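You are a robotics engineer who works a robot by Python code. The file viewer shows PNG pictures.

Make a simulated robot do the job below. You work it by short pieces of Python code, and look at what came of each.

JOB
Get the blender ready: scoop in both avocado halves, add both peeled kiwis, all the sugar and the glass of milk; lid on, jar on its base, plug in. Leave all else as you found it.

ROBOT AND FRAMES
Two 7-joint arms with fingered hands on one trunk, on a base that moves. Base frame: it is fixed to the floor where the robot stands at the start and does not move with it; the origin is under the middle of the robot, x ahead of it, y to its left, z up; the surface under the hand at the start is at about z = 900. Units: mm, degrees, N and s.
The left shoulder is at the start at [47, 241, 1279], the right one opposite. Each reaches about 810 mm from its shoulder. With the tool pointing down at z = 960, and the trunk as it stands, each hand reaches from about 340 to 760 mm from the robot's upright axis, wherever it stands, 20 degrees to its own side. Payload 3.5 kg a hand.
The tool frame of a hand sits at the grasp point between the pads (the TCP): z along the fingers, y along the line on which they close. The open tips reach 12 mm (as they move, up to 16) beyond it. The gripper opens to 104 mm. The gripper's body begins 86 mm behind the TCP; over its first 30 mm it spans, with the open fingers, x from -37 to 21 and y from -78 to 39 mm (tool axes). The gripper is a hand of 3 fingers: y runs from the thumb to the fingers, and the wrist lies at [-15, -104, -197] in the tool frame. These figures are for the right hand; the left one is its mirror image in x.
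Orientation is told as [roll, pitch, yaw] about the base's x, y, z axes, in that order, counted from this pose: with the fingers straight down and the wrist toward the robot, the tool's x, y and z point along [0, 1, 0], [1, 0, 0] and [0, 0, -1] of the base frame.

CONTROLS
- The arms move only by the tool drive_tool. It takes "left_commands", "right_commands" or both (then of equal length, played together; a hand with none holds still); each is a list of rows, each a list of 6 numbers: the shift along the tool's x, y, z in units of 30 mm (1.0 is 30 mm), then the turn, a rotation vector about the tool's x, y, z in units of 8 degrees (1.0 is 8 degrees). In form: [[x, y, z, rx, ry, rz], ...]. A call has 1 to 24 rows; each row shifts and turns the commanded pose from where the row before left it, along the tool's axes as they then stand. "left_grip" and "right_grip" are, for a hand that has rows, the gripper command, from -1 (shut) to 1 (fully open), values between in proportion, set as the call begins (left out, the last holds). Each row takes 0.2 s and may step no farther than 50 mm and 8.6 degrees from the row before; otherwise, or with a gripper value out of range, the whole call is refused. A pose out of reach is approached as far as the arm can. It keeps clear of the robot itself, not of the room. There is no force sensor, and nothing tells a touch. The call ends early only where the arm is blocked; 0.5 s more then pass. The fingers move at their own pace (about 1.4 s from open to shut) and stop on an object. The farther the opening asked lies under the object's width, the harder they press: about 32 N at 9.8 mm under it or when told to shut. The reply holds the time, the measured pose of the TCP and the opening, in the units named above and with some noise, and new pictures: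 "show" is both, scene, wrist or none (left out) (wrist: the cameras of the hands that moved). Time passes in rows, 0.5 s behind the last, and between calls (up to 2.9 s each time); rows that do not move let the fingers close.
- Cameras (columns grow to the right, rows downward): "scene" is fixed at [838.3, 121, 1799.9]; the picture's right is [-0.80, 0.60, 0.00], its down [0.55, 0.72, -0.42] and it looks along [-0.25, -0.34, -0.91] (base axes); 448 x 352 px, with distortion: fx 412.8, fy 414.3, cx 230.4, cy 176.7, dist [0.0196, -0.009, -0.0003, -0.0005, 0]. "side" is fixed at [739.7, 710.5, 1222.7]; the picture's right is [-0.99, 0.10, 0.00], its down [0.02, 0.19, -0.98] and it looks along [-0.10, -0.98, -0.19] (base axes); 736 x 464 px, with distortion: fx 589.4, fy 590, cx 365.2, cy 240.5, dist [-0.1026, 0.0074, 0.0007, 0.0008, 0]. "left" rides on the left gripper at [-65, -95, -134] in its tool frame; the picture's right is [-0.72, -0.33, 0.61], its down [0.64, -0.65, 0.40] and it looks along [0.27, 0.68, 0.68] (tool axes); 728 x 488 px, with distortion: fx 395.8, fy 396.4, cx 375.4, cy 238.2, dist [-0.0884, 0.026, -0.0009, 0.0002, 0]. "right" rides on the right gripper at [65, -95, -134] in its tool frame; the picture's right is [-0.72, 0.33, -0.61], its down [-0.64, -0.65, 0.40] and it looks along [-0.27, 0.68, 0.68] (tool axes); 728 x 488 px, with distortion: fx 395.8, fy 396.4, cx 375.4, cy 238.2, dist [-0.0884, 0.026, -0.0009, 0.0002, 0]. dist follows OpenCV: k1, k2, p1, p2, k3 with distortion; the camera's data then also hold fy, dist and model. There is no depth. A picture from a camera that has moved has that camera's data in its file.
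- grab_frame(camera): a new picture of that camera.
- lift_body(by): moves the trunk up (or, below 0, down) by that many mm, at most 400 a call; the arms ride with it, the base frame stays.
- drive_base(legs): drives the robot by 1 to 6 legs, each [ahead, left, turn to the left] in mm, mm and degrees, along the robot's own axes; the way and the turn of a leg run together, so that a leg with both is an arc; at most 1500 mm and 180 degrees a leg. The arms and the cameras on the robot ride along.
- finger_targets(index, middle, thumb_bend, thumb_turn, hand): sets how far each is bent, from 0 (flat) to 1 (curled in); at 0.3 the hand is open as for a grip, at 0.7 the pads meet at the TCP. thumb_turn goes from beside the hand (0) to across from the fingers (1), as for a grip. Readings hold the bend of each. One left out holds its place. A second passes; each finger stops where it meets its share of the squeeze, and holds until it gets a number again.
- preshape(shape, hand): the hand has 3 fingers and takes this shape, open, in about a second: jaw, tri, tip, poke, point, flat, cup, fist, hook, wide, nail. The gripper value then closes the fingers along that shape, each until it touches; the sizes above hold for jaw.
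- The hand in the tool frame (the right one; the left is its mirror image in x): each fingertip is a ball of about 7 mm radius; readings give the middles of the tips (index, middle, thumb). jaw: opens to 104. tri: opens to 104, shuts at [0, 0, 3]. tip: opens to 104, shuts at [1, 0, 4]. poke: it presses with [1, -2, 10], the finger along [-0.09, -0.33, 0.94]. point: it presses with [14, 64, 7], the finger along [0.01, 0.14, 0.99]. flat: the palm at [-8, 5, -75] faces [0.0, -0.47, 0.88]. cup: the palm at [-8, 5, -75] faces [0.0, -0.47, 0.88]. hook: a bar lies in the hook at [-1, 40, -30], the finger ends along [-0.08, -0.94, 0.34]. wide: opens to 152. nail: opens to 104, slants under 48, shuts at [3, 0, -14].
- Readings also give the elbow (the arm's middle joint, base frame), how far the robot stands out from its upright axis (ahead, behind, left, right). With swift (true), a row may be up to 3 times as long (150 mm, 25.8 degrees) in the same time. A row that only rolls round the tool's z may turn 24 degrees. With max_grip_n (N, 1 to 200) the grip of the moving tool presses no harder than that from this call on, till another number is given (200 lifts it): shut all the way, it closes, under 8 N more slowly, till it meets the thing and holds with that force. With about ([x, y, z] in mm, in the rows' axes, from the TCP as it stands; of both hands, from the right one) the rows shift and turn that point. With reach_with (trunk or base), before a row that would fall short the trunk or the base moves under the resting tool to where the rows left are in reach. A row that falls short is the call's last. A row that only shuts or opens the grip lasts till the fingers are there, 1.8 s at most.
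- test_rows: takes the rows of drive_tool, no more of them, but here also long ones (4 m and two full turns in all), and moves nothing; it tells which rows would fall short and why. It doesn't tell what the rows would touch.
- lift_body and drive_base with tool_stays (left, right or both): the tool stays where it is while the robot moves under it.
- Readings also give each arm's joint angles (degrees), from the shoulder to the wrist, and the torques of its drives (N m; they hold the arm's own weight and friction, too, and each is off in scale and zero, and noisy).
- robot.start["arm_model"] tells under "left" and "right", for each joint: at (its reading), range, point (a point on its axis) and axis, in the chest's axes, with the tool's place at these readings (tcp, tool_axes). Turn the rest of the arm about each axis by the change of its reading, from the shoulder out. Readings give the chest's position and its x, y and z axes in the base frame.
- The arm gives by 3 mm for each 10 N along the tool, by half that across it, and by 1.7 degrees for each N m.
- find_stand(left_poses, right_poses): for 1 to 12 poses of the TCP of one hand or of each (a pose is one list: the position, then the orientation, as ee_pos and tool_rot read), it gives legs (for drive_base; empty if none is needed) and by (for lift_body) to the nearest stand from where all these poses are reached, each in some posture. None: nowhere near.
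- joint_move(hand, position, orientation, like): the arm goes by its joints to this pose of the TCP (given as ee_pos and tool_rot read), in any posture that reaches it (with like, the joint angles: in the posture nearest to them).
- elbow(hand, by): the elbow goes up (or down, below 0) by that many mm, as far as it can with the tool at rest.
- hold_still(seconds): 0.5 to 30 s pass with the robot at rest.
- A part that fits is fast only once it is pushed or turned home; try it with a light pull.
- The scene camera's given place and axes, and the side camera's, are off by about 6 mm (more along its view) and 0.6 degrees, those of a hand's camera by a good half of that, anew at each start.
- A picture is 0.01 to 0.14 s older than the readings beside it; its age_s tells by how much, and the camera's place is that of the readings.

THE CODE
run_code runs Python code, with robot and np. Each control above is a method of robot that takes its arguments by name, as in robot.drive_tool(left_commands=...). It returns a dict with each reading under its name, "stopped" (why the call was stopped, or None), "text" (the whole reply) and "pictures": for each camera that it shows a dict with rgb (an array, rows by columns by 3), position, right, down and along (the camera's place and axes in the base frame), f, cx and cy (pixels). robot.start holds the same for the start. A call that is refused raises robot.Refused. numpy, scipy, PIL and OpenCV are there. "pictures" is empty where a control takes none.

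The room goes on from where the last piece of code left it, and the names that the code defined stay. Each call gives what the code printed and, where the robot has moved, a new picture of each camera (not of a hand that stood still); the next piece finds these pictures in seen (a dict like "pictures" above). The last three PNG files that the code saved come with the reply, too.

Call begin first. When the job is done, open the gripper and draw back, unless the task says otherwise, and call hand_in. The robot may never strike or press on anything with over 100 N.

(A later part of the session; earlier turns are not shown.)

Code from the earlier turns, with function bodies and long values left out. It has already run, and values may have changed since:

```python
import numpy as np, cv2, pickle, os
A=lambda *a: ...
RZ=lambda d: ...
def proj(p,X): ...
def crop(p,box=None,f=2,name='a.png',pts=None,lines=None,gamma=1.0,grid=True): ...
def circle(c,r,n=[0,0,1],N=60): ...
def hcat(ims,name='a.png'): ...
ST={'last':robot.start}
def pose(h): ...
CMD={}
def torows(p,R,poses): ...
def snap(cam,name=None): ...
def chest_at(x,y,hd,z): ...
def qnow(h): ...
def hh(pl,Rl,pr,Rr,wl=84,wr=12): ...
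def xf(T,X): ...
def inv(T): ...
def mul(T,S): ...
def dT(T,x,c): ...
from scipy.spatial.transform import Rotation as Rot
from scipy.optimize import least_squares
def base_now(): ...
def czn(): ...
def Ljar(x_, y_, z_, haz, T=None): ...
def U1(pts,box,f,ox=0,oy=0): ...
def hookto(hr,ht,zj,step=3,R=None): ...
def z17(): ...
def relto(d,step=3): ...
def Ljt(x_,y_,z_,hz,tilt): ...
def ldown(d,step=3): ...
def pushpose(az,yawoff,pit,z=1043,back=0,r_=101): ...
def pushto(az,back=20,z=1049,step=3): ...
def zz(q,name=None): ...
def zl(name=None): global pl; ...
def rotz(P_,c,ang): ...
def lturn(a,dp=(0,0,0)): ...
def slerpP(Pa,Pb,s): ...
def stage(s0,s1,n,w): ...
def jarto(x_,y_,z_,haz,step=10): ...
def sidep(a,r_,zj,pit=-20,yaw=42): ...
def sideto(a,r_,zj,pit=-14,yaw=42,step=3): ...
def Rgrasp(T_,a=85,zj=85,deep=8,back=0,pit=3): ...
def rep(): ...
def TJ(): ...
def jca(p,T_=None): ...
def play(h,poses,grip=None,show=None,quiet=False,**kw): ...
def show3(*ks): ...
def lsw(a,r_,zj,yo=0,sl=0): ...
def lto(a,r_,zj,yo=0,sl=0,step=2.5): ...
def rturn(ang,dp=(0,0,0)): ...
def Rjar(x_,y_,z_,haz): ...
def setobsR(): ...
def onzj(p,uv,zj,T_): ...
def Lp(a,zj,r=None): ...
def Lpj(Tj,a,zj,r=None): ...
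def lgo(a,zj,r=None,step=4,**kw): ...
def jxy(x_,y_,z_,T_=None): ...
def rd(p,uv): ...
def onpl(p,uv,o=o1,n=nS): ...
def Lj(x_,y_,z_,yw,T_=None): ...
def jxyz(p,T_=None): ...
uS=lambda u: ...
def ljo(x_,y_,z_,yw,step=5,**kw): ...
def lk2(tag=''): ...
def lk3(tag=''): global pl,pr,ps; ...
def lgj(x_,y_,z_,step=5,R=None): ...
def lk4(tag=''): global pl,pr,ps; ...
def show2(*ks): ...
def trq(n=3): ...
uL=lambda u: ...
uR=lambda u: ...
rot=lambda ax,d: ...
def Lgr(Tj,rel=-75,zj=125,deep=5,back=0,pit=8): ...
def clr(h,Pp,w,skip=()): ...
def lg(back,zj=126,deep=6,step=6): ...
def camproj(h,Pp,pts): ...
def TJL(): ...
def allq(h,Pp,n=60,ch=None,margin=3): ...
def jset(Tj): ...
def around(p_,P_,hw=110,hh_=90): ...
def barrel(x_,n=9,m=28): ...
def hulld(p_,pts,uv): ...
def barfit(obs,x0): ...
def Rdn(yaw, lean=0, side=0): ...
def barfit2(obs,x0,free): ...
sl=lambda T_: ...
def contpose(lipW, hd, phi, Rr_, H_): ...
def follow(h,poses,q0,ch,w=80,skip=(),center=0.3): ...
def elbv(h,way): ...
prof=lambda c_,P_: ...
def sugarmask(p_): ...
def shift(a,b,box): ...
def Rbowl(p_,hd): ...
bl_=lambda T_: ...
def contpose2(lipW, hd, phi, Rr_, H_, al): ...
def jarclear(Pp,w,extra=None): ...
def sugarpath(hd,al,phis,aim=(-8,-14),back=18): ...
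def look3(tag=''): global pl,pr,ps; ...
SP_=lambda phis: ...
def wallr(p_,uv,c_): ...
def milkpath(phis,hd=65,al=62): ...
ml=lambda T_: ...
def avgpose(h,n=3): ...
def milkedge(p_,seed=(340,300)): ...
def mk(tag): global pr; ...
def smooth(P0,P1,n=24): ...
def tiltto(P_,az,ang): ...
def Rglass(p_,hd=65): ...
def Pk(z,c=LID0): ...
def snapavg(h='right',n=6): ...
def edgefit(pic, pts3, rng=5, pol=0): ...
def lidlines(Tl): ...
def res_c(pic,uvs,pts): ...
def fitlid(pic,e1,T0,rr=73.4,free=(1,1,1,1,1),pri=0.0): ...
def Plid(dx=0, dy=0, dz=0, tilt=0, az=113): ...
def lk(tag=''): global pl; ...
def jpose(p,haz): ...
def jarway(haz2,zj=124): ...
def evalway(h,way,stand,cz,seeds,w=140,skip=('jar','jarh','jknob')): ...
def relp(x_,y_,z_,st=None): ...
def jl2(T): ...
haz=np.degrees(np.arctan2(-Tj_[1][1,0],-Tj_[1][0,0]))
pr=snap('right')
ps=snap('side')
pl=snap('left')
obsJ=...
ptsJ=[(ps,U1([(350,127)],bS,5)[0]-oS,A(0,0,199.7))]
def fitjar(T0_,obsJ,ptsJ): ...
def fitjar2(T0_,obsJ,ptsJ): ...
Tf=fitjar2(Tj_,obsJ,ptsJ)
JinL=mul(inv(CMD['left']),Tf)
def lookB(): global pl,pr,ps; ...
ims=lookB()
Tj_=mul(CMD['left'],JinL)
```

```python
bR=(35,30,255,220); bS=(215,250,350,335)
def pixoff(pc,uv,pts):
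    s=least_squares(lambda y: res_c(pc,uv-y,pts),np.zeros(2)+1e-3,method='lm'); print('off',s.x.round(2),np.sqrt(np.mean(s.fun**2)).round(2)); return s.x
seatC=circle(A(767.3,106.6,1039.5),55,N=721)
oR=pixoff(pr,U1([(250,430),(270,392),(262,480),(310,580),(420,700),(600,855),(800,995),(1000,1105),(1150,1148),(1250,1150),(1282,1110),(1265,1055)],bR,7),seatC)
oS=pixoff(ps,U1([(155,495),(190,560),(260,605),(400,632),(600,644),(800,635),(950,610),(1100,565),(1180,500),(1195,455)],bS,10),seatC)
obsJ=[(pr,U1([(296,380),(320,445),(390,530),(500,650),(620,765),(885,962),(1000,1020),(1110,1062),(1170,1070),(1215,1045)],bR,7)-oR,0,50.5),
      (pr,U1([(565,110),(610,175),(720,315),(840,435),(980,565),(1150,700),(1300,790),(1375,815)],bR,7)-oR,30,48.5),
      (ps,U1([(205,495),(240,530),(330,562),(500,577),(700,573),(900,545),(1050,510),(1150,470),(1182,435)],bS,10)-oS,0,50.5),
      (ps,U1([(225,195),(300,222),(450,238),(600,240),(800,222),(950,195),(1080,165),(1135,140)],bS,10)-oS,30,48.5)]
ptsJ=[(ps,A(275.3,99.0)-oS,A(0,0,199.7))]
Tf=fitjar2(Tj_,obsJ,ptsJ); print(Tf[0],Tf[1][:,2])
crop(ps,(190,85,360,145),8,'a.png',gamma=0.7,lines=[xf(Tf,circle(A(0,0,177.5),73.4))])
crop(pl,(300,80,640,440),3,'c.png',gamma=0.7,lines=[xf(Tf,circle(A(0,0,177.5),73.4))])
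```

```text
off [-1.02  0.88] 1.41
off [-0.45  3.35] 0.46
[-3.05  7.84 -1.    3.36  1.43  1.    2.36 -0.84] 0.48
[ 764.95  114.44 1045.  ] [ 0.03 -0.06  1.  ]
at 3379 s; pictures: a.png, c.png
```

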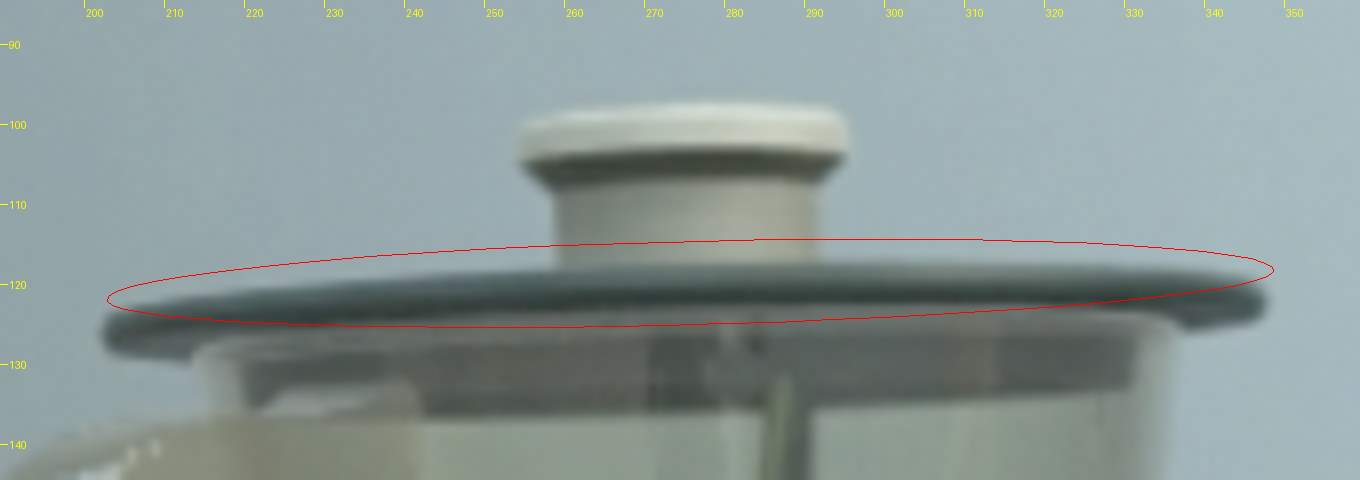

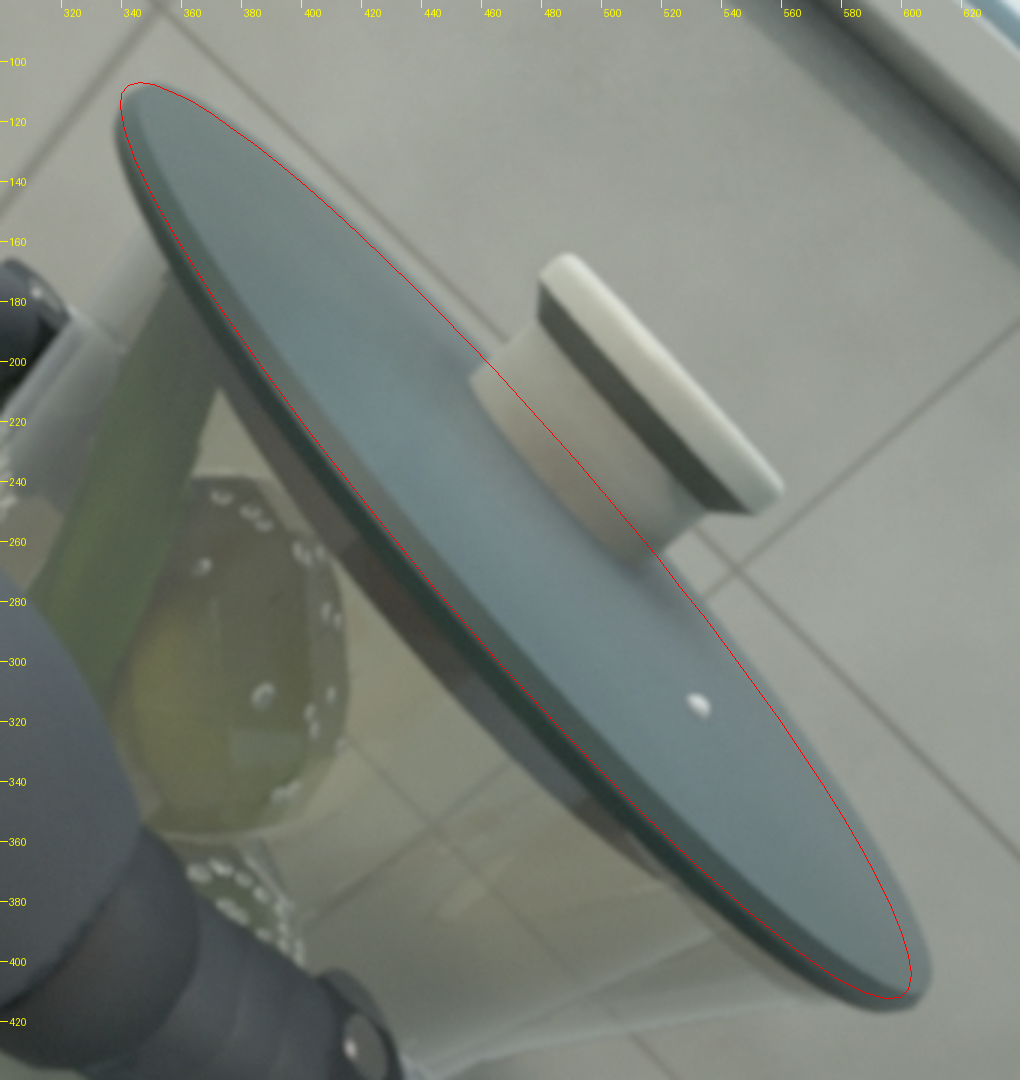

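```python
JinL=mul(inv(CMD['left']),Tf)
r=play('left',smooth(CMD['left'],Ljar(767.3,106.6,1044,haz),10),quiet=True); ims=lookB()
Tj_=mul(CMD['left'],JinL)
def footl(T): return [xf(T,circle(A(0,0,0),51.5)),xf(T,circle(A(0,0,32.4),47.7))]
def shiftpic(pc,o):
    p_=dict(pc); p_['cx']=pc['cx']+o[0]; p_['cy']=pc['cy']+o[1]; return p_
crop(shiftpic(ps,oS),(215,250,350,335),10,'a.png',gamma=0.6,lines=footl(Tj_))
crop(shiftpic(pr,oR),(35,30,255,220),7,'b.png',gamma=0.5,lines=footl(Tj_))
crop(pl,(300,80,640,440),3,'c.png',gamma=0.7,lines=[xf(Tj_,circle(A(0,0,177.5),73.4))])
```

```text
[18.23, -2.72, 6.35, 7.82, -2.27, 1.97, 0.3] [[-5.0, 62.5, 0.3], [13.0, 59.8, 3.2], [1.9, -62.0, 1.1]] [ 0.8 -0.3 -0.8]
at 3385 s; pictures: scene, side, a.png, b.png, c.png
```

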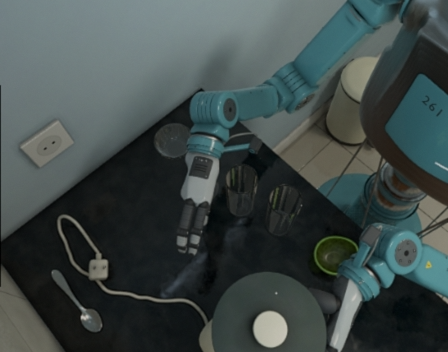

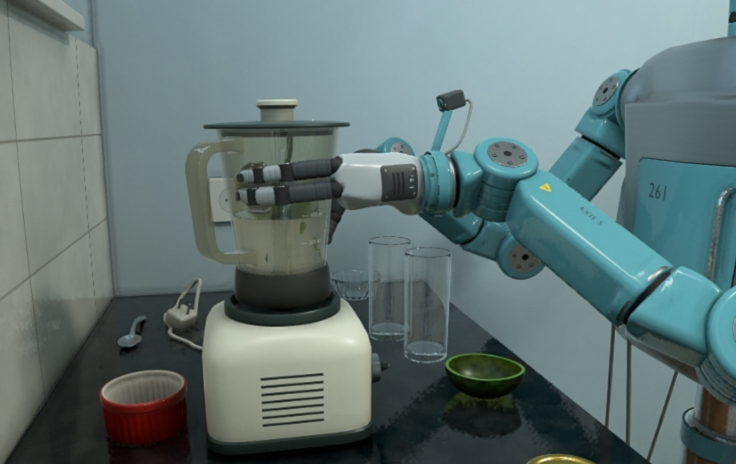

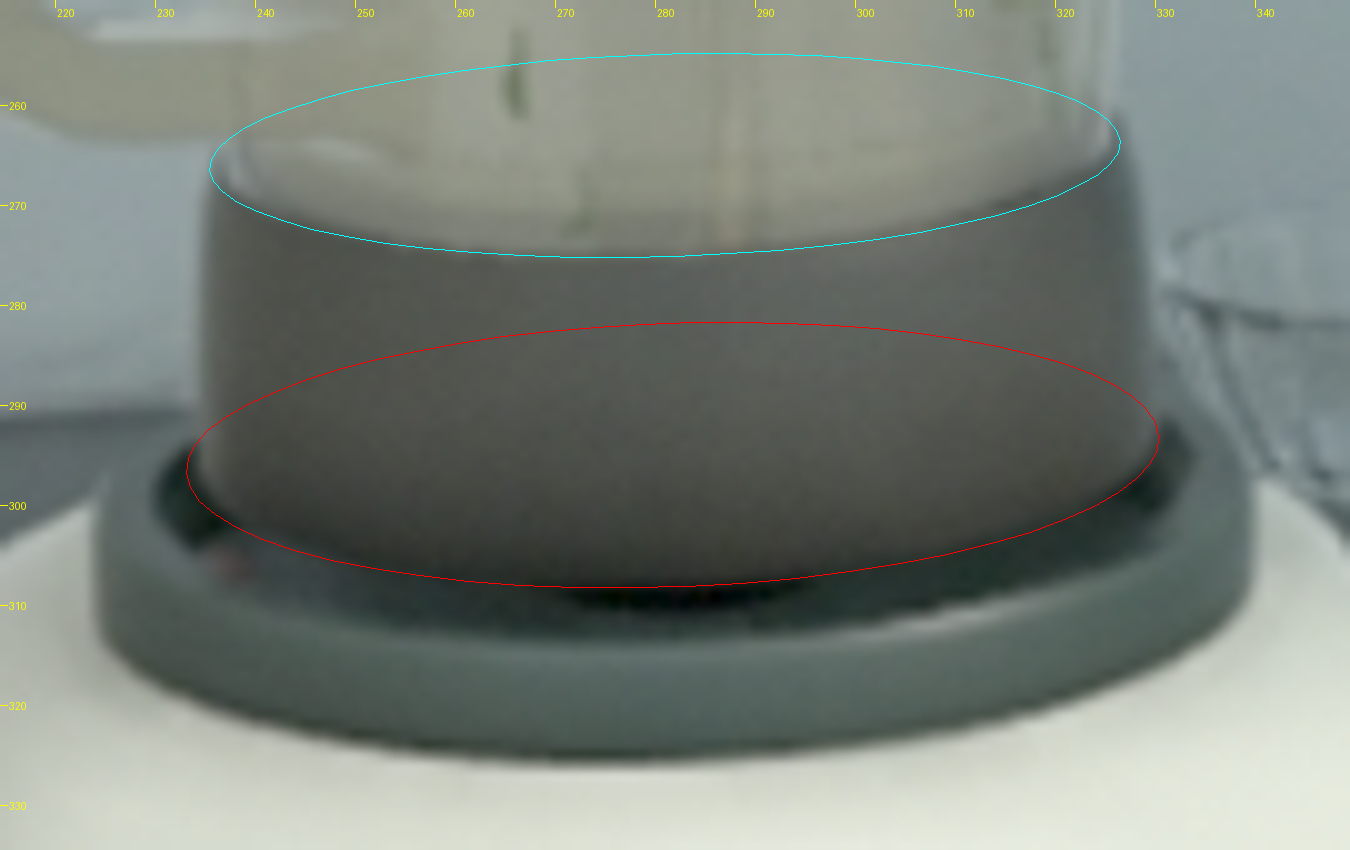

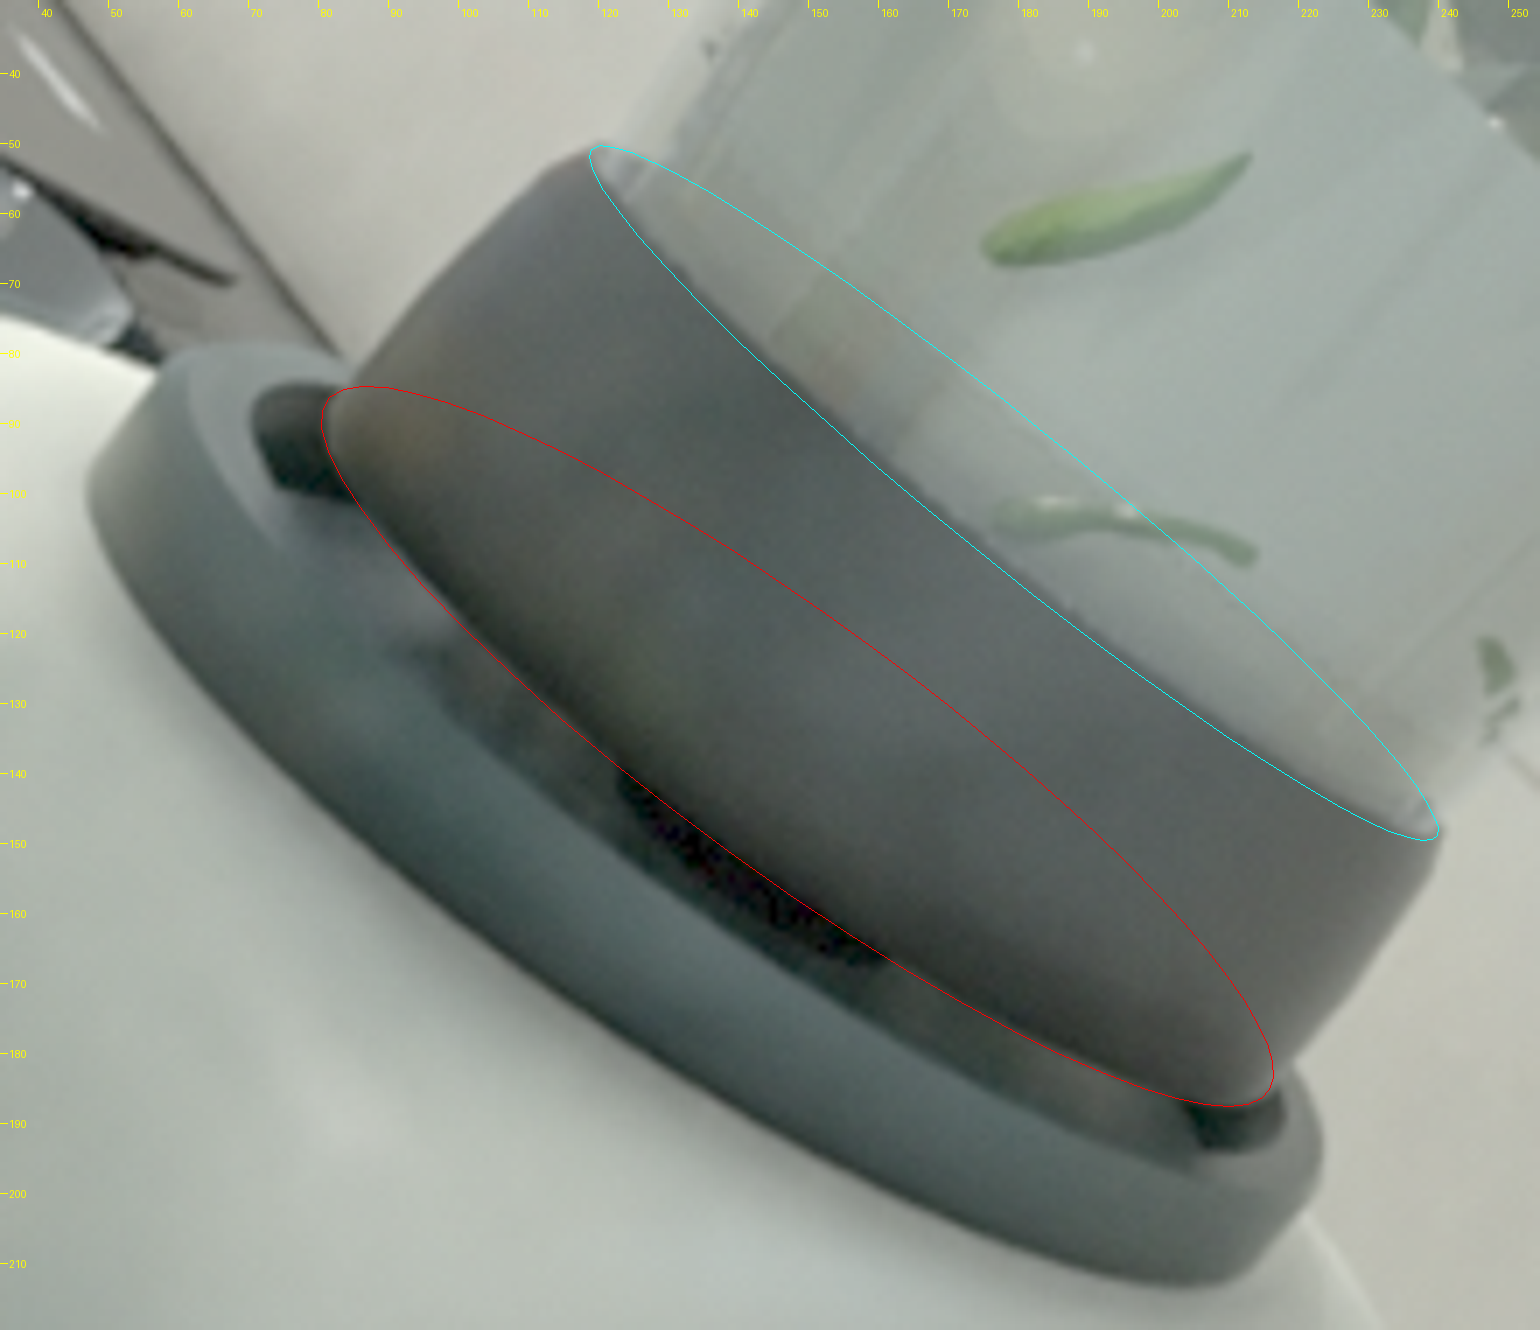

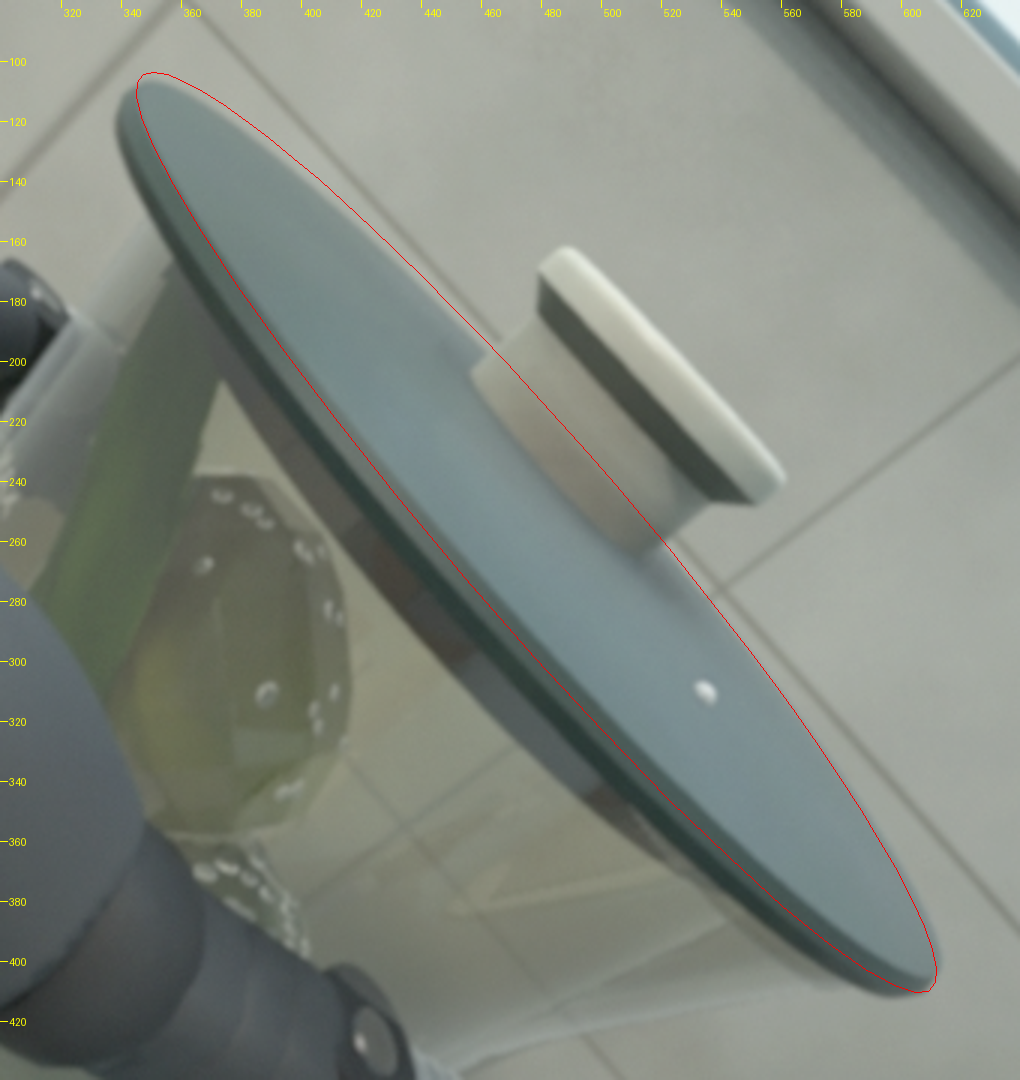

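```python
for z in (1040,1036,1032,1029,1026):
    r=play('left',smooth(CMD['left'],Ljar(767.5,106.8,z,haz),4),quiet=True); print(z,end=' '); ims=lookB()
    if z>=1036 and r['left_joint torques'][0]<14: break
hcat(ims,'a.png')
Tb0=(A(767.3,106.6,1029),RZ(haz-180))
crop(shiftpic(pr,oR),(35,30,255,220),6,'b.png',gamma=0.5,lines=footl(Tb0)[1:])
```

```text
1040 [18.43, -2.67, 6.18, 7.85, -2.24, 1.83, 0.19] [[-4.9, 62.0, -0.1], [13.2, 60.2, 3.7], [1.9, -62.0, 1.1]] [ 0.9 -0.8  0.5]
1036 [18.37, -2.68, 6.16, 8.13, -2.41, 1.9, 0.26] [[-4.9, 62.0, -0.1], [12.7, 60.0, 3.4], [3.0, -60.8, 0.9]] [-0.1 -0.2 -0.9]
1032 [17.58, -2.45, 6.11, 7.84, -2.24, 1.85, 0.21] [[-4.9, 62.0, -0.1], [12.7, 60.0, 3.4], [2.4, -61.8, 1.2]] [1.1 0.1 0.3]
1029 [17.5, -3.18, 6.13, 8.11, -2.13, 1.67, 0.16] [[-4.9, 62.0, -0.1], [12.7, 60.0, 3.4], [2.4, -61.8, 1.2]] [ 0.3 -0.5  0.9]
1026 [14.82, -1.7, 5.09, 6.01, -1.38, 1.03, 0.18] [[-4.9, 61.7, 0.2], [11.9, 60.1, 4.6], [1.0, -61.6, 0.7]] [ 0.3 -2.   1.8]
at 3395 s; pictures: scene, left, side, a.png, b.png
```

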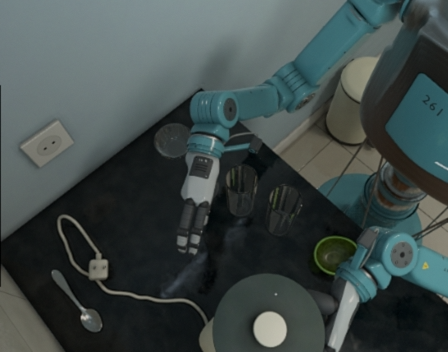

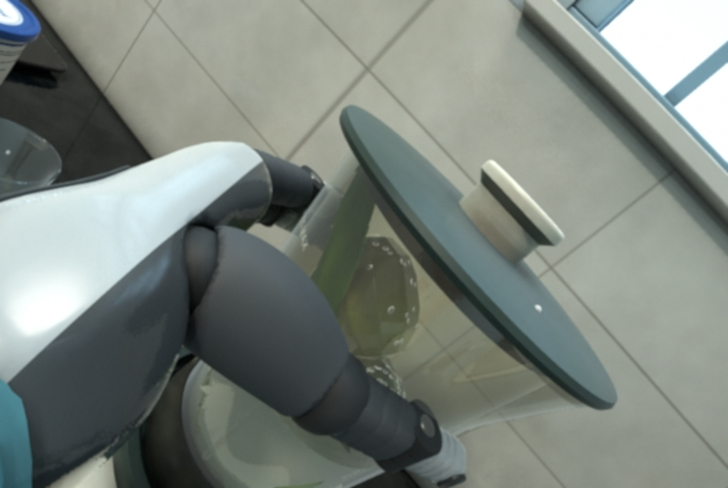

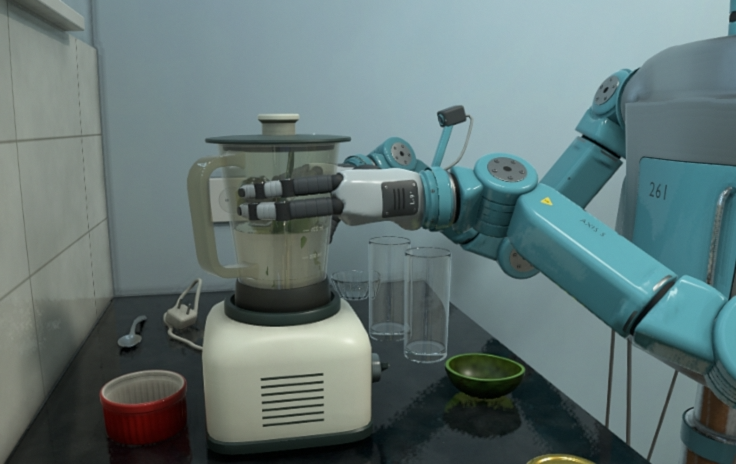

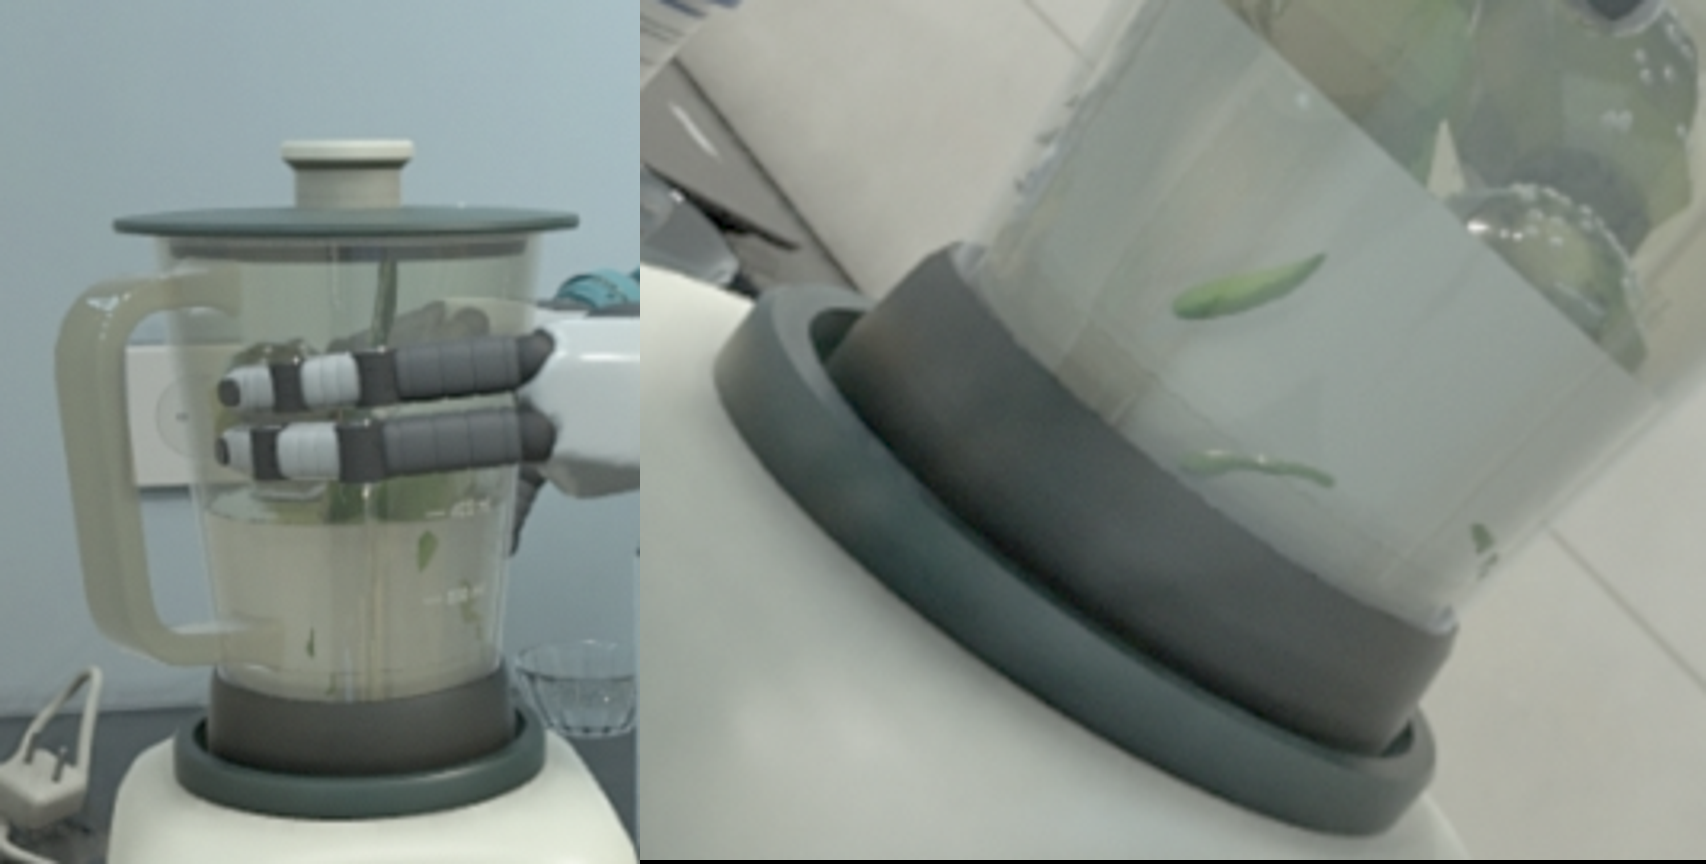

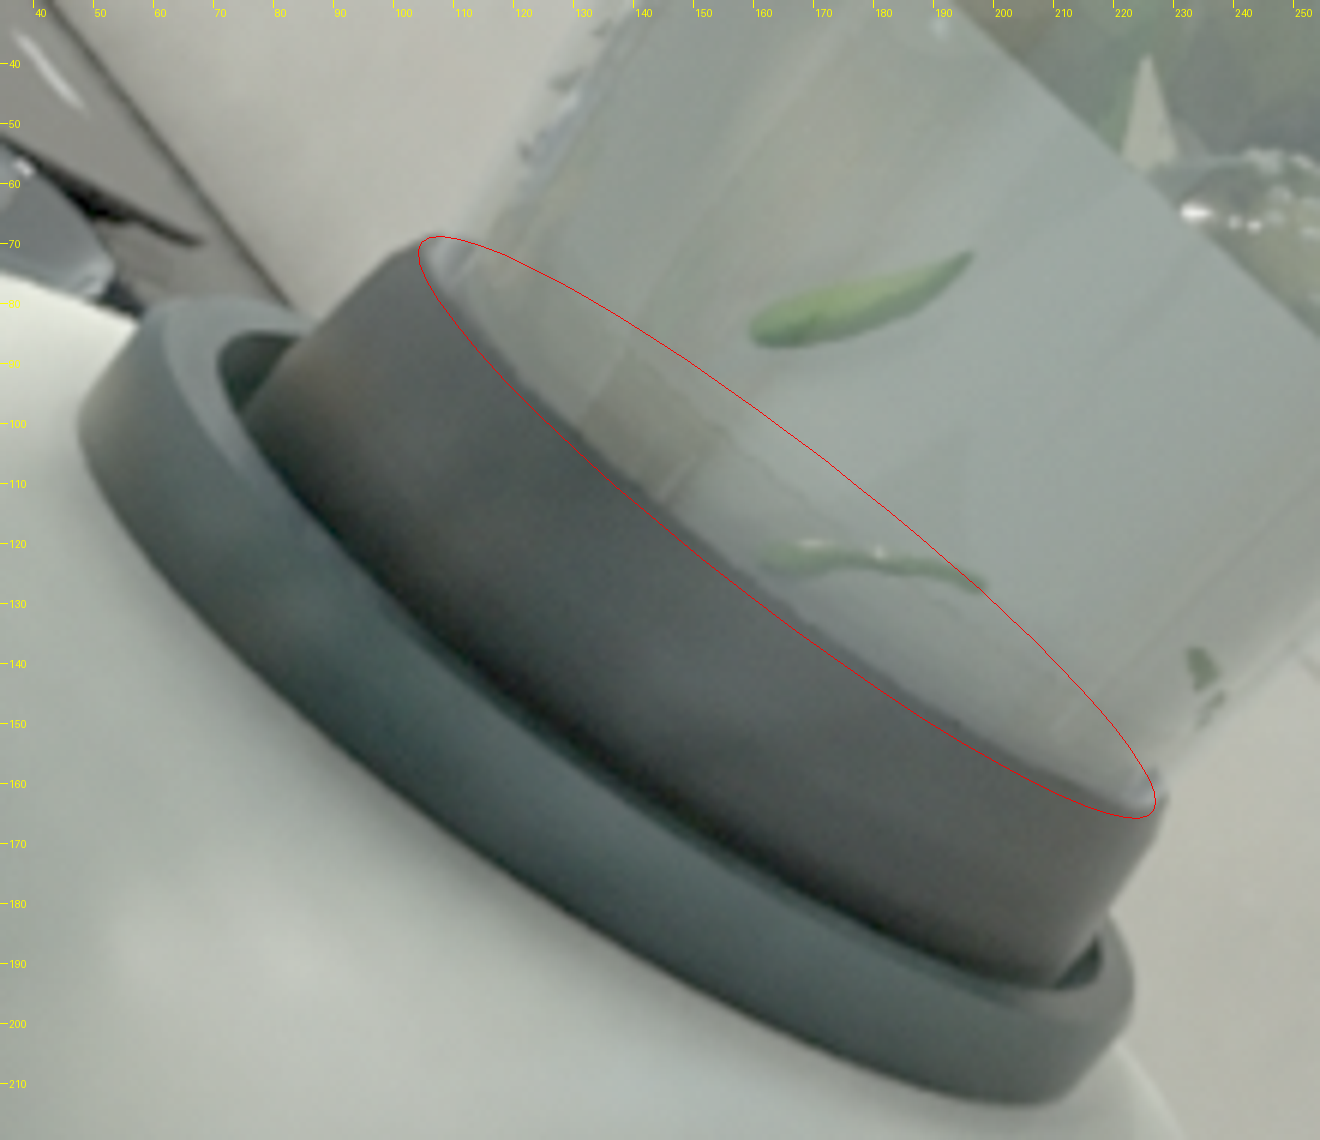

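```python
for z in (1023,1020,1017):
    r=play('left',smooth(CMD['left'],Ljar(767.5,106.8,z,haz),3),quiet=True); print(z,end=' '); ims=lookB()
imA=crop(pr,(35,30,255,220),4.3,None,gamma=0.5,grid=False)
for z in (1023,1027,1030,1032.5,1035):
    r=play('left',smooth(CMD['left'],Ljar(767.5,106.8,z,haz),3),quiet=True); print(z,end=' '); ims=lookB()
imB=crop(pr,(35,30,255,220),4.3,None,gamma=0.5,grid=False)
hcat([imA,imB],'a.png')
```

```text
1023 [11.16, -1.61, 3.61, 3.7, -0.45, 0.13, 0.14] [[-6.0, 61.9, 0.5], [10.9, 59.9, 4.2], [0.0, -61.3, 0.6]] [-1.9 -2.4  2.5]
1020 [8.55, -1.11, 3.3, 1.92, 0.12, -0.45, 0.17] [[-7.4, 61.6, 0.0], [10.8, 59.1, 4.3], [-0.9, -61.4, 1.5]] [-1.3 -2.9  5.6]
1017 [6.43, 0.35, 2.16, 1.07, 0.56, -0.66, 0.09] [[-7.4, 61.6, 0.0], [9.8, 58.8, 3.4], [-1.8, -59.9, 0.6]] [ 0.2 -1.3  6.3]
1023 [11.57, -1.25, 3.99, 3.53, -0.27, -0.18, 0.09] [[-7.2, 60.0, 0.3], [10.3, 59.4, 3.7], [-1.5, -61.1, 1.2]] [ 0.3 -1.9  4.5]
1027 [14.16, -2.37, 5.09, 5.64, -1.16, 0.8, 0.19] [[-5.5, 62.2, 0.2], [12.2, 59.8, 3.9], [0.8, -62.0, 1.0]] [ 1.1 -0.9  0.4]
1030 [18.27, -2.9, 6.14, 8.15, -2.18, 1.77, 0.2] [[-5.2, 61.6, 0.5], [13.1, 60.0, 3.2], [2.4, -61.5, 0.2]] [ 0.3 -1.3  0.2]
1032.5 [19.11, -3.44, 5.81, 7.79, -2.27, 1.71, 0.18] [[-5.2, 61.6, 0.5], [13.1, 60.0, 3.2], [2.4, -61.5, 0.2]] [ 0.1 -1.1  0.2]
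1035 [19.02, -3.48, 6.23, 7.73, -2.2, 1.78, 0.2] [[-5.2, 61.6, 0.5], [13.1, 60.0, 3.2], [2.4, -61.5, 0.2]] [ 1.2 -1.7 -0.3]
at 3408 s; pictures: scene, left, side, a.png
```

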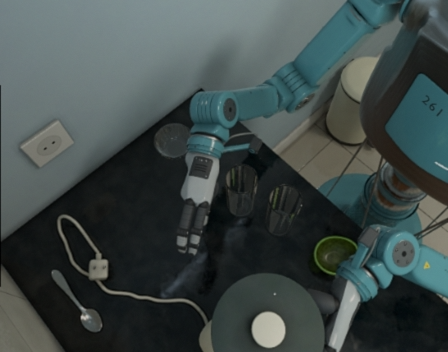

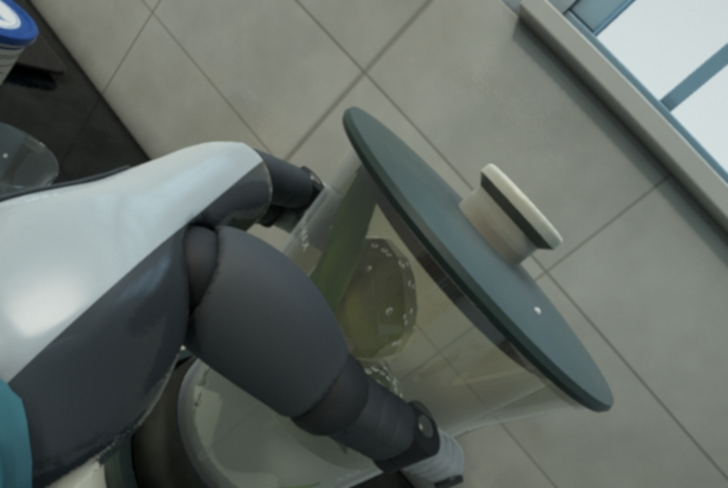

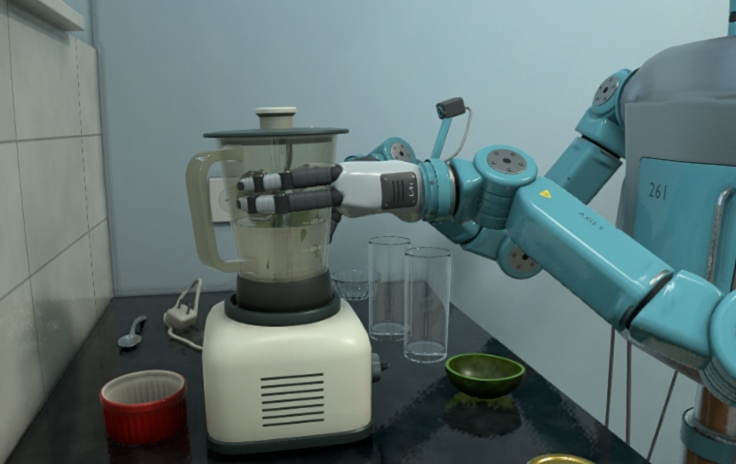

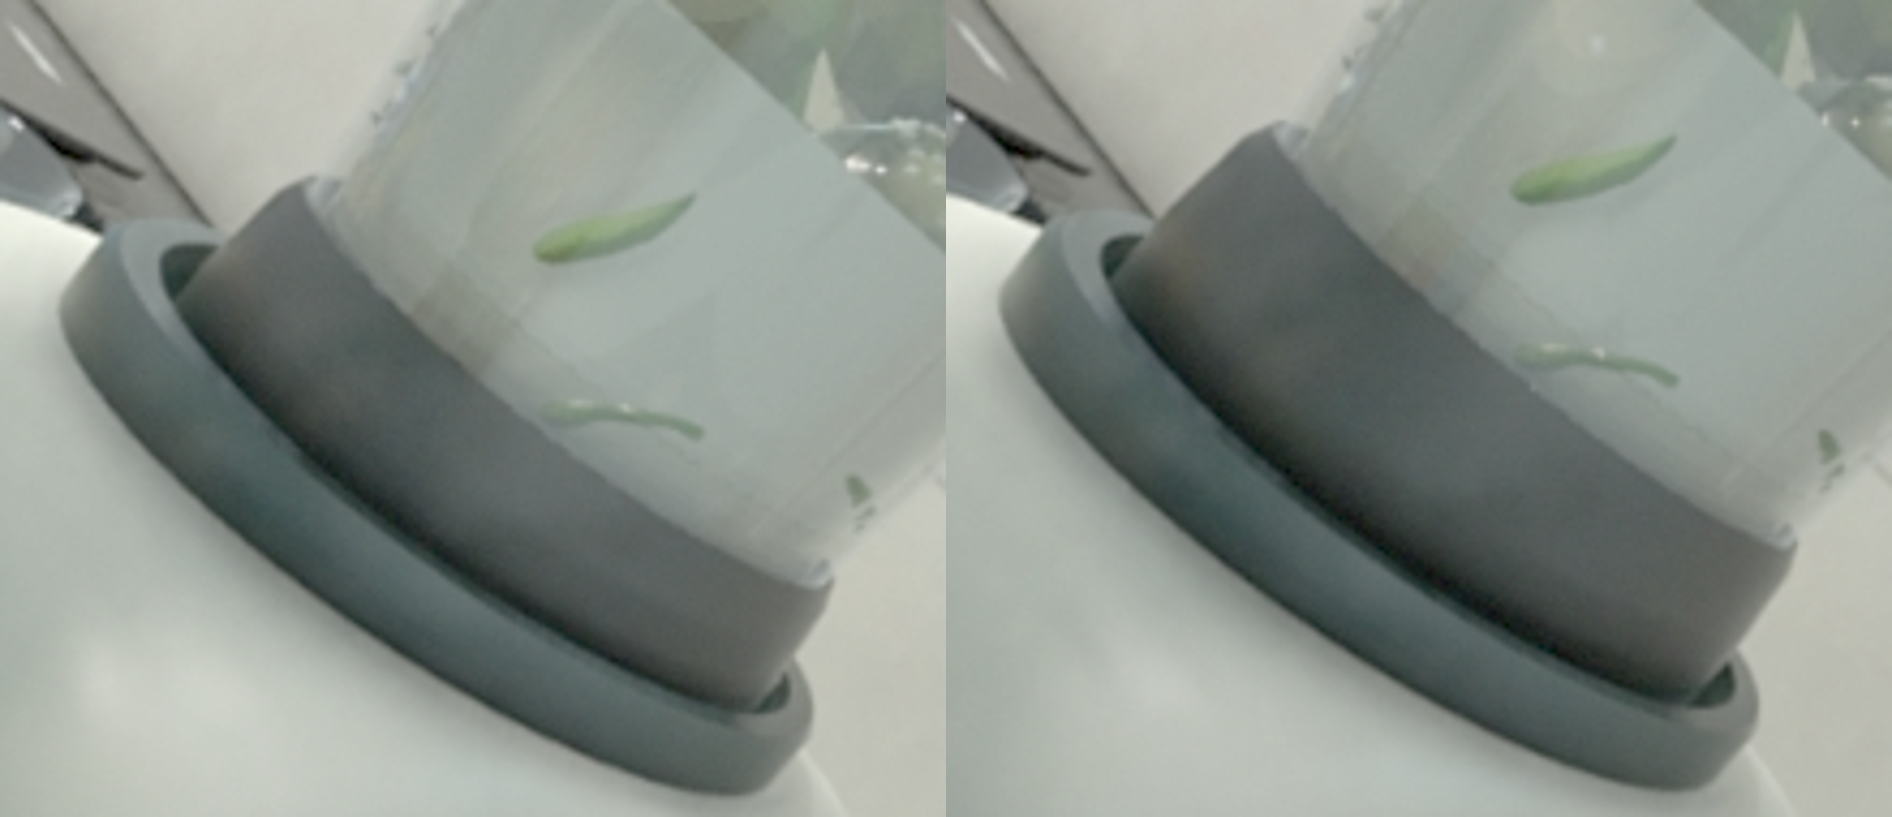

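```python
r=play('left',smooth(CMD['left'],Ljar(768.0,106.3,1024,haz),6),quiet=True); ims=lookB(); sc0=snap('scene'); ps0=ps
way=[Ljar(768.0,106.3,1024,haz-a_) for a_ in np.linspace(1.5,30,20)]
print(robot.test_rows(left_commands=torows(*CMD['left'],way))['text'][:100])
w_,mg,qs,cl=follow('left',way,qnow('left'),chest_at(*base_now(),czn()),w=130,skip=('jar',)); print(w_,mg.round(),qs[-1].round(),cl, hh(*way[-1],*CMD['right'],130,80))
for k in range(4):
    r=play('left',way[5*k:5*k+5],quiet=True); ims=lookB(); print(np.degrees(Rot.from_matrix(pose('left')[1]@CMD['left'][1].T).as_rotvec()).round(1))
hcat(ims,'a.png')
```

```text
[11.98, -0.63, 3.8, 3.89, -0.73, 0.29, 0.14] [[-6.1, 61.6, 0.0], [12.9, 59.4, 4.1], [0.7, -61.0, 1.7]] [-1.2 -1.9  1.3]
every row is in reach
left fingertips at the last pose, as now bent (base frame): [[819.0, 138.0, 11
1.0299069210106673e-05 [ 99.  24. 108.  42. 133.  59.  35.] [ 40.  15. -27.  96.  27. -32.  93.] {} (151, 'hand11', 'hand6')
[12.22, -1.6, 3.68, 4.2, -0.18, 0.64, 0.1] [[-6.1, 61.6, 0.0], [11.4, 59.6, 4.2], [0.7, -61.0, 1.7]] [-1.  -0.2  1.8]
[ 0.6 -0.6  0.4]
[13.47, -1.03, 4.48, 4.37, -0.25, 0.96, 0.16] [[-6.1, 61.6, 0.0], [11.4, 59.6, 4.2], [0.7, -61.0, 1.7]] [-1.3 -0.1  2.4]
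[ 0.5 -0.5  0.4]
[13.36, -0.13, 4.66, 4.56, -0.07, 0.72, 0.1] [[-6.1, 61.6, 0.0], [11.4, 59.6, 4.2], [0.7, -61.0, 1.7]] [-1.9 -0.3  2.3]
[ 0.5 -0.4  0.2]
[13.62, 0.02, 5.14, 3.91, 0.11, 1.07, 0.1] [[-6.1, 61.6, 0.0], [11.4, 59.6, 4.2], [0.7, -61.0, 1.7]] [-0.4  1.   3.1]
[ 0.3 -0.6  0.4]
at 3421 s; pictures: scene, left, side, a.png
```

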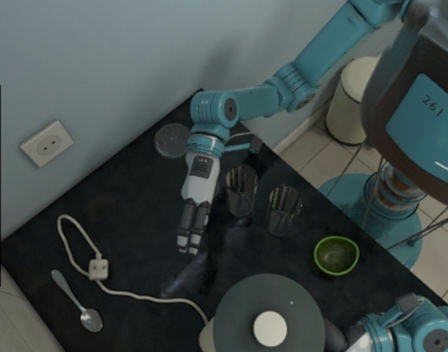

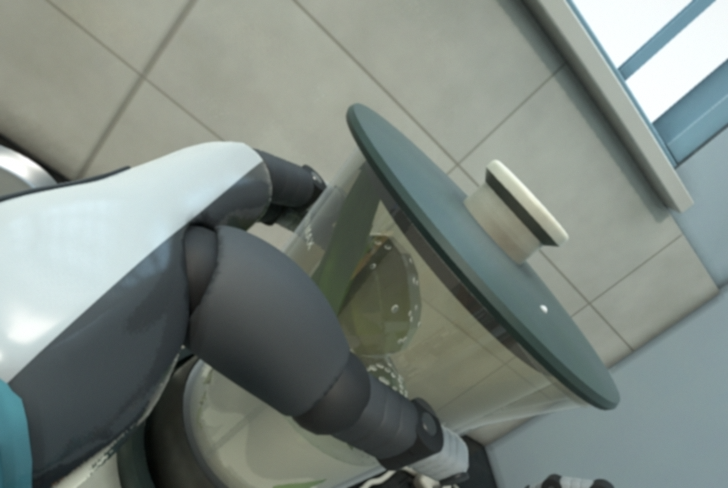

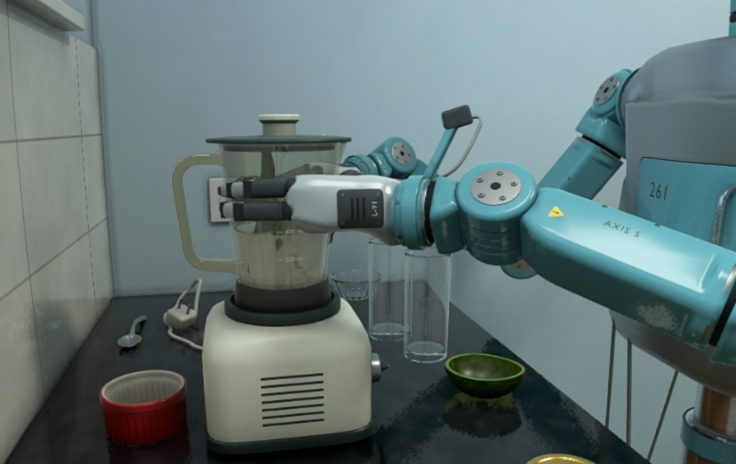

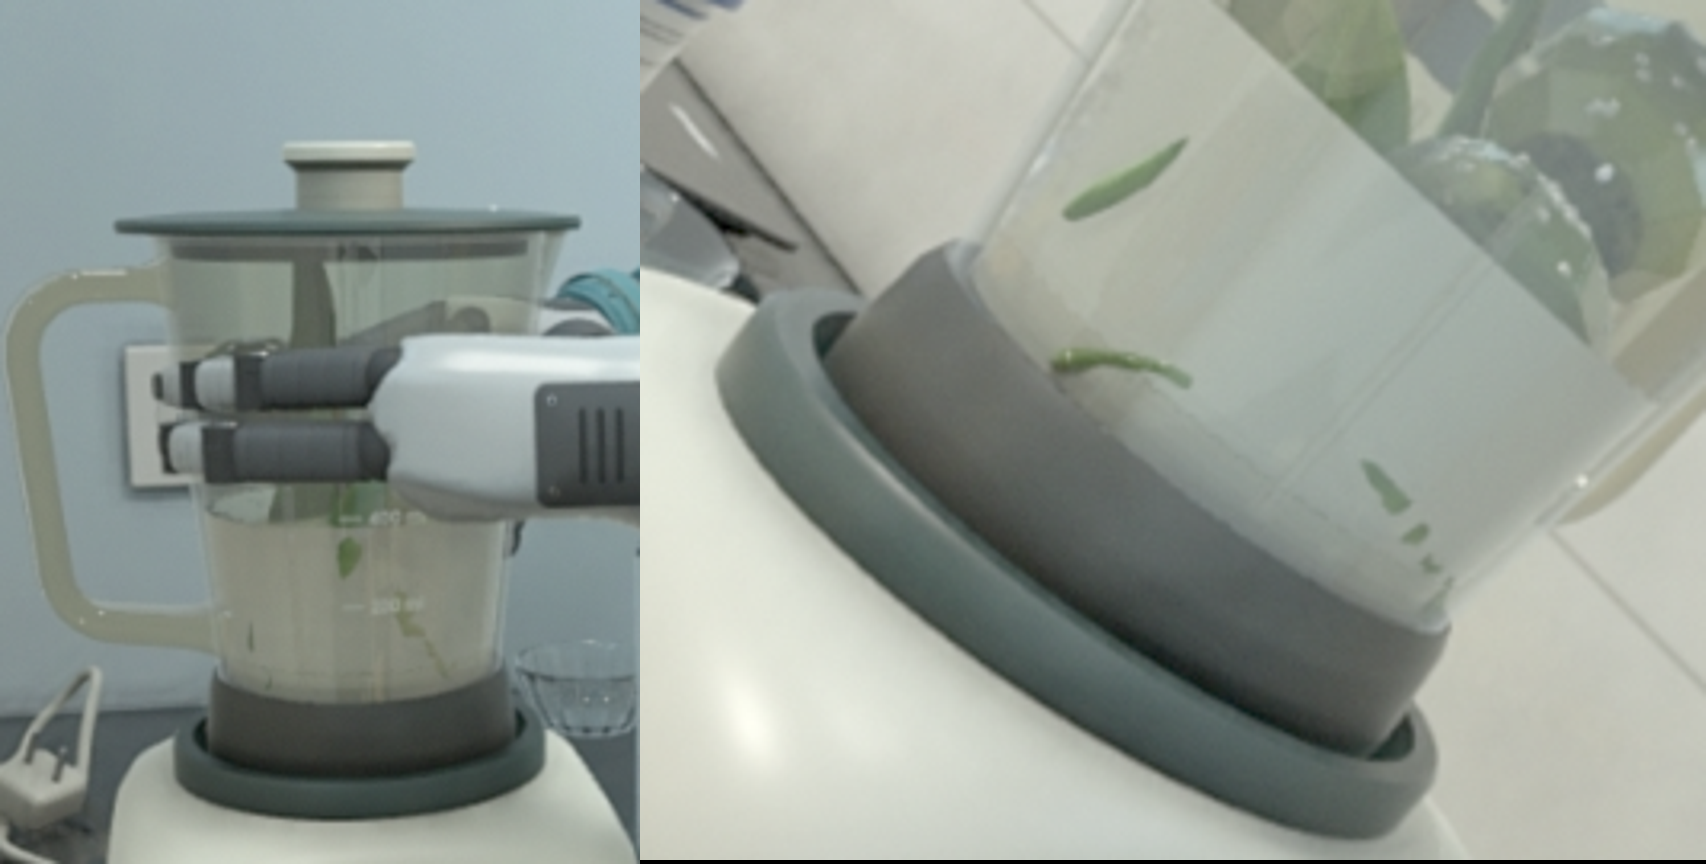

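```python
haz1=haz-30
way=[Ljar(768.0,106.3,1024,haz1-a_) for a_ in np.linspace(2,20,10)]
w_,mg,qs,cl=follow('left',way,qnow('left'),chest_at(*base_now(),czn()),w=130,skip=('jar',)); print(w_,mg.round(),qs[-1].round(),cl, hh(*way[-1],*CMD['right'],130,80))
t=robot.test_rows(left_commands=torows(*CMD['left'],way))['text']; print(t[:60])
if 'every row' in t:
    r=play('left',way,quiet=True); ims=lookB(); haz1-=20; print(np.degrees(Rot.from_matrix(pose('left')[1]@CMD['left'][1].T).as_rotvec()).round(1))
imA=crop(pr,(35,30,255,220),4.3,None,gamma=0.5,grid=False)
for z in (1028,1031,1034):
    r=play('left',smooth(CMD['left'],Ljar(768,106.3,z,haz1),3),quiet=True); print(z,end=' '); ims=lookB()
imB=crop(pr,(35,30,255,220),4.3,None,gamma=0.5,grid=False)
hcat([imA,imB],'a.png')
```

```text
0.0006111931126151182 [80. 52. 43. 49. 91. 92. 46.] [  90.   36. -104.   79.   63.   16.  114.] {} (174, 'hand8', 'hand8')
every row is in reach
left fingertips at the last pose, as n
[15.26, -0.96, 6.92, 1.88, 0.24, 0.92, 0.14] [[-6.0, 61.1, 0.4], [11.4, 59.6, 4.2], [0.7, -61.0, 1.7]] [-1.1  0.4  2.4]
[ 0.3 -1.   0.1]
1028 [18.38, 0.03, 9.05, 2.36, 0.54, 1.43, 0.22] [[-4.8, 61.2, 0.0], [11.9, 60.3, 3.4], [1.9, -61.2, 0.5]] [ 0.3  0.  -0.9]
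1031 [20.93, 0.8, 11.55, 2.03, 0.71, 1.79, 0.25] [[-3.9, 61.2, 0.1], [13.3, 59.8, 3.7], [2.5, -60.9, 0.9]] [ 0.3 -0.1 -0.4]
1034 [21.31, 0.1, 11.65, 1.71, 0.74, 1.93, 0.24] [[-3.9, 61.2, 0.1], [13.3, 59.8, 3.7], [2.5, -60.9, 0.9]] [ 1.9 -0.4 -0. ]
at 3430 s; pictures: scene, left, side, a.png
```

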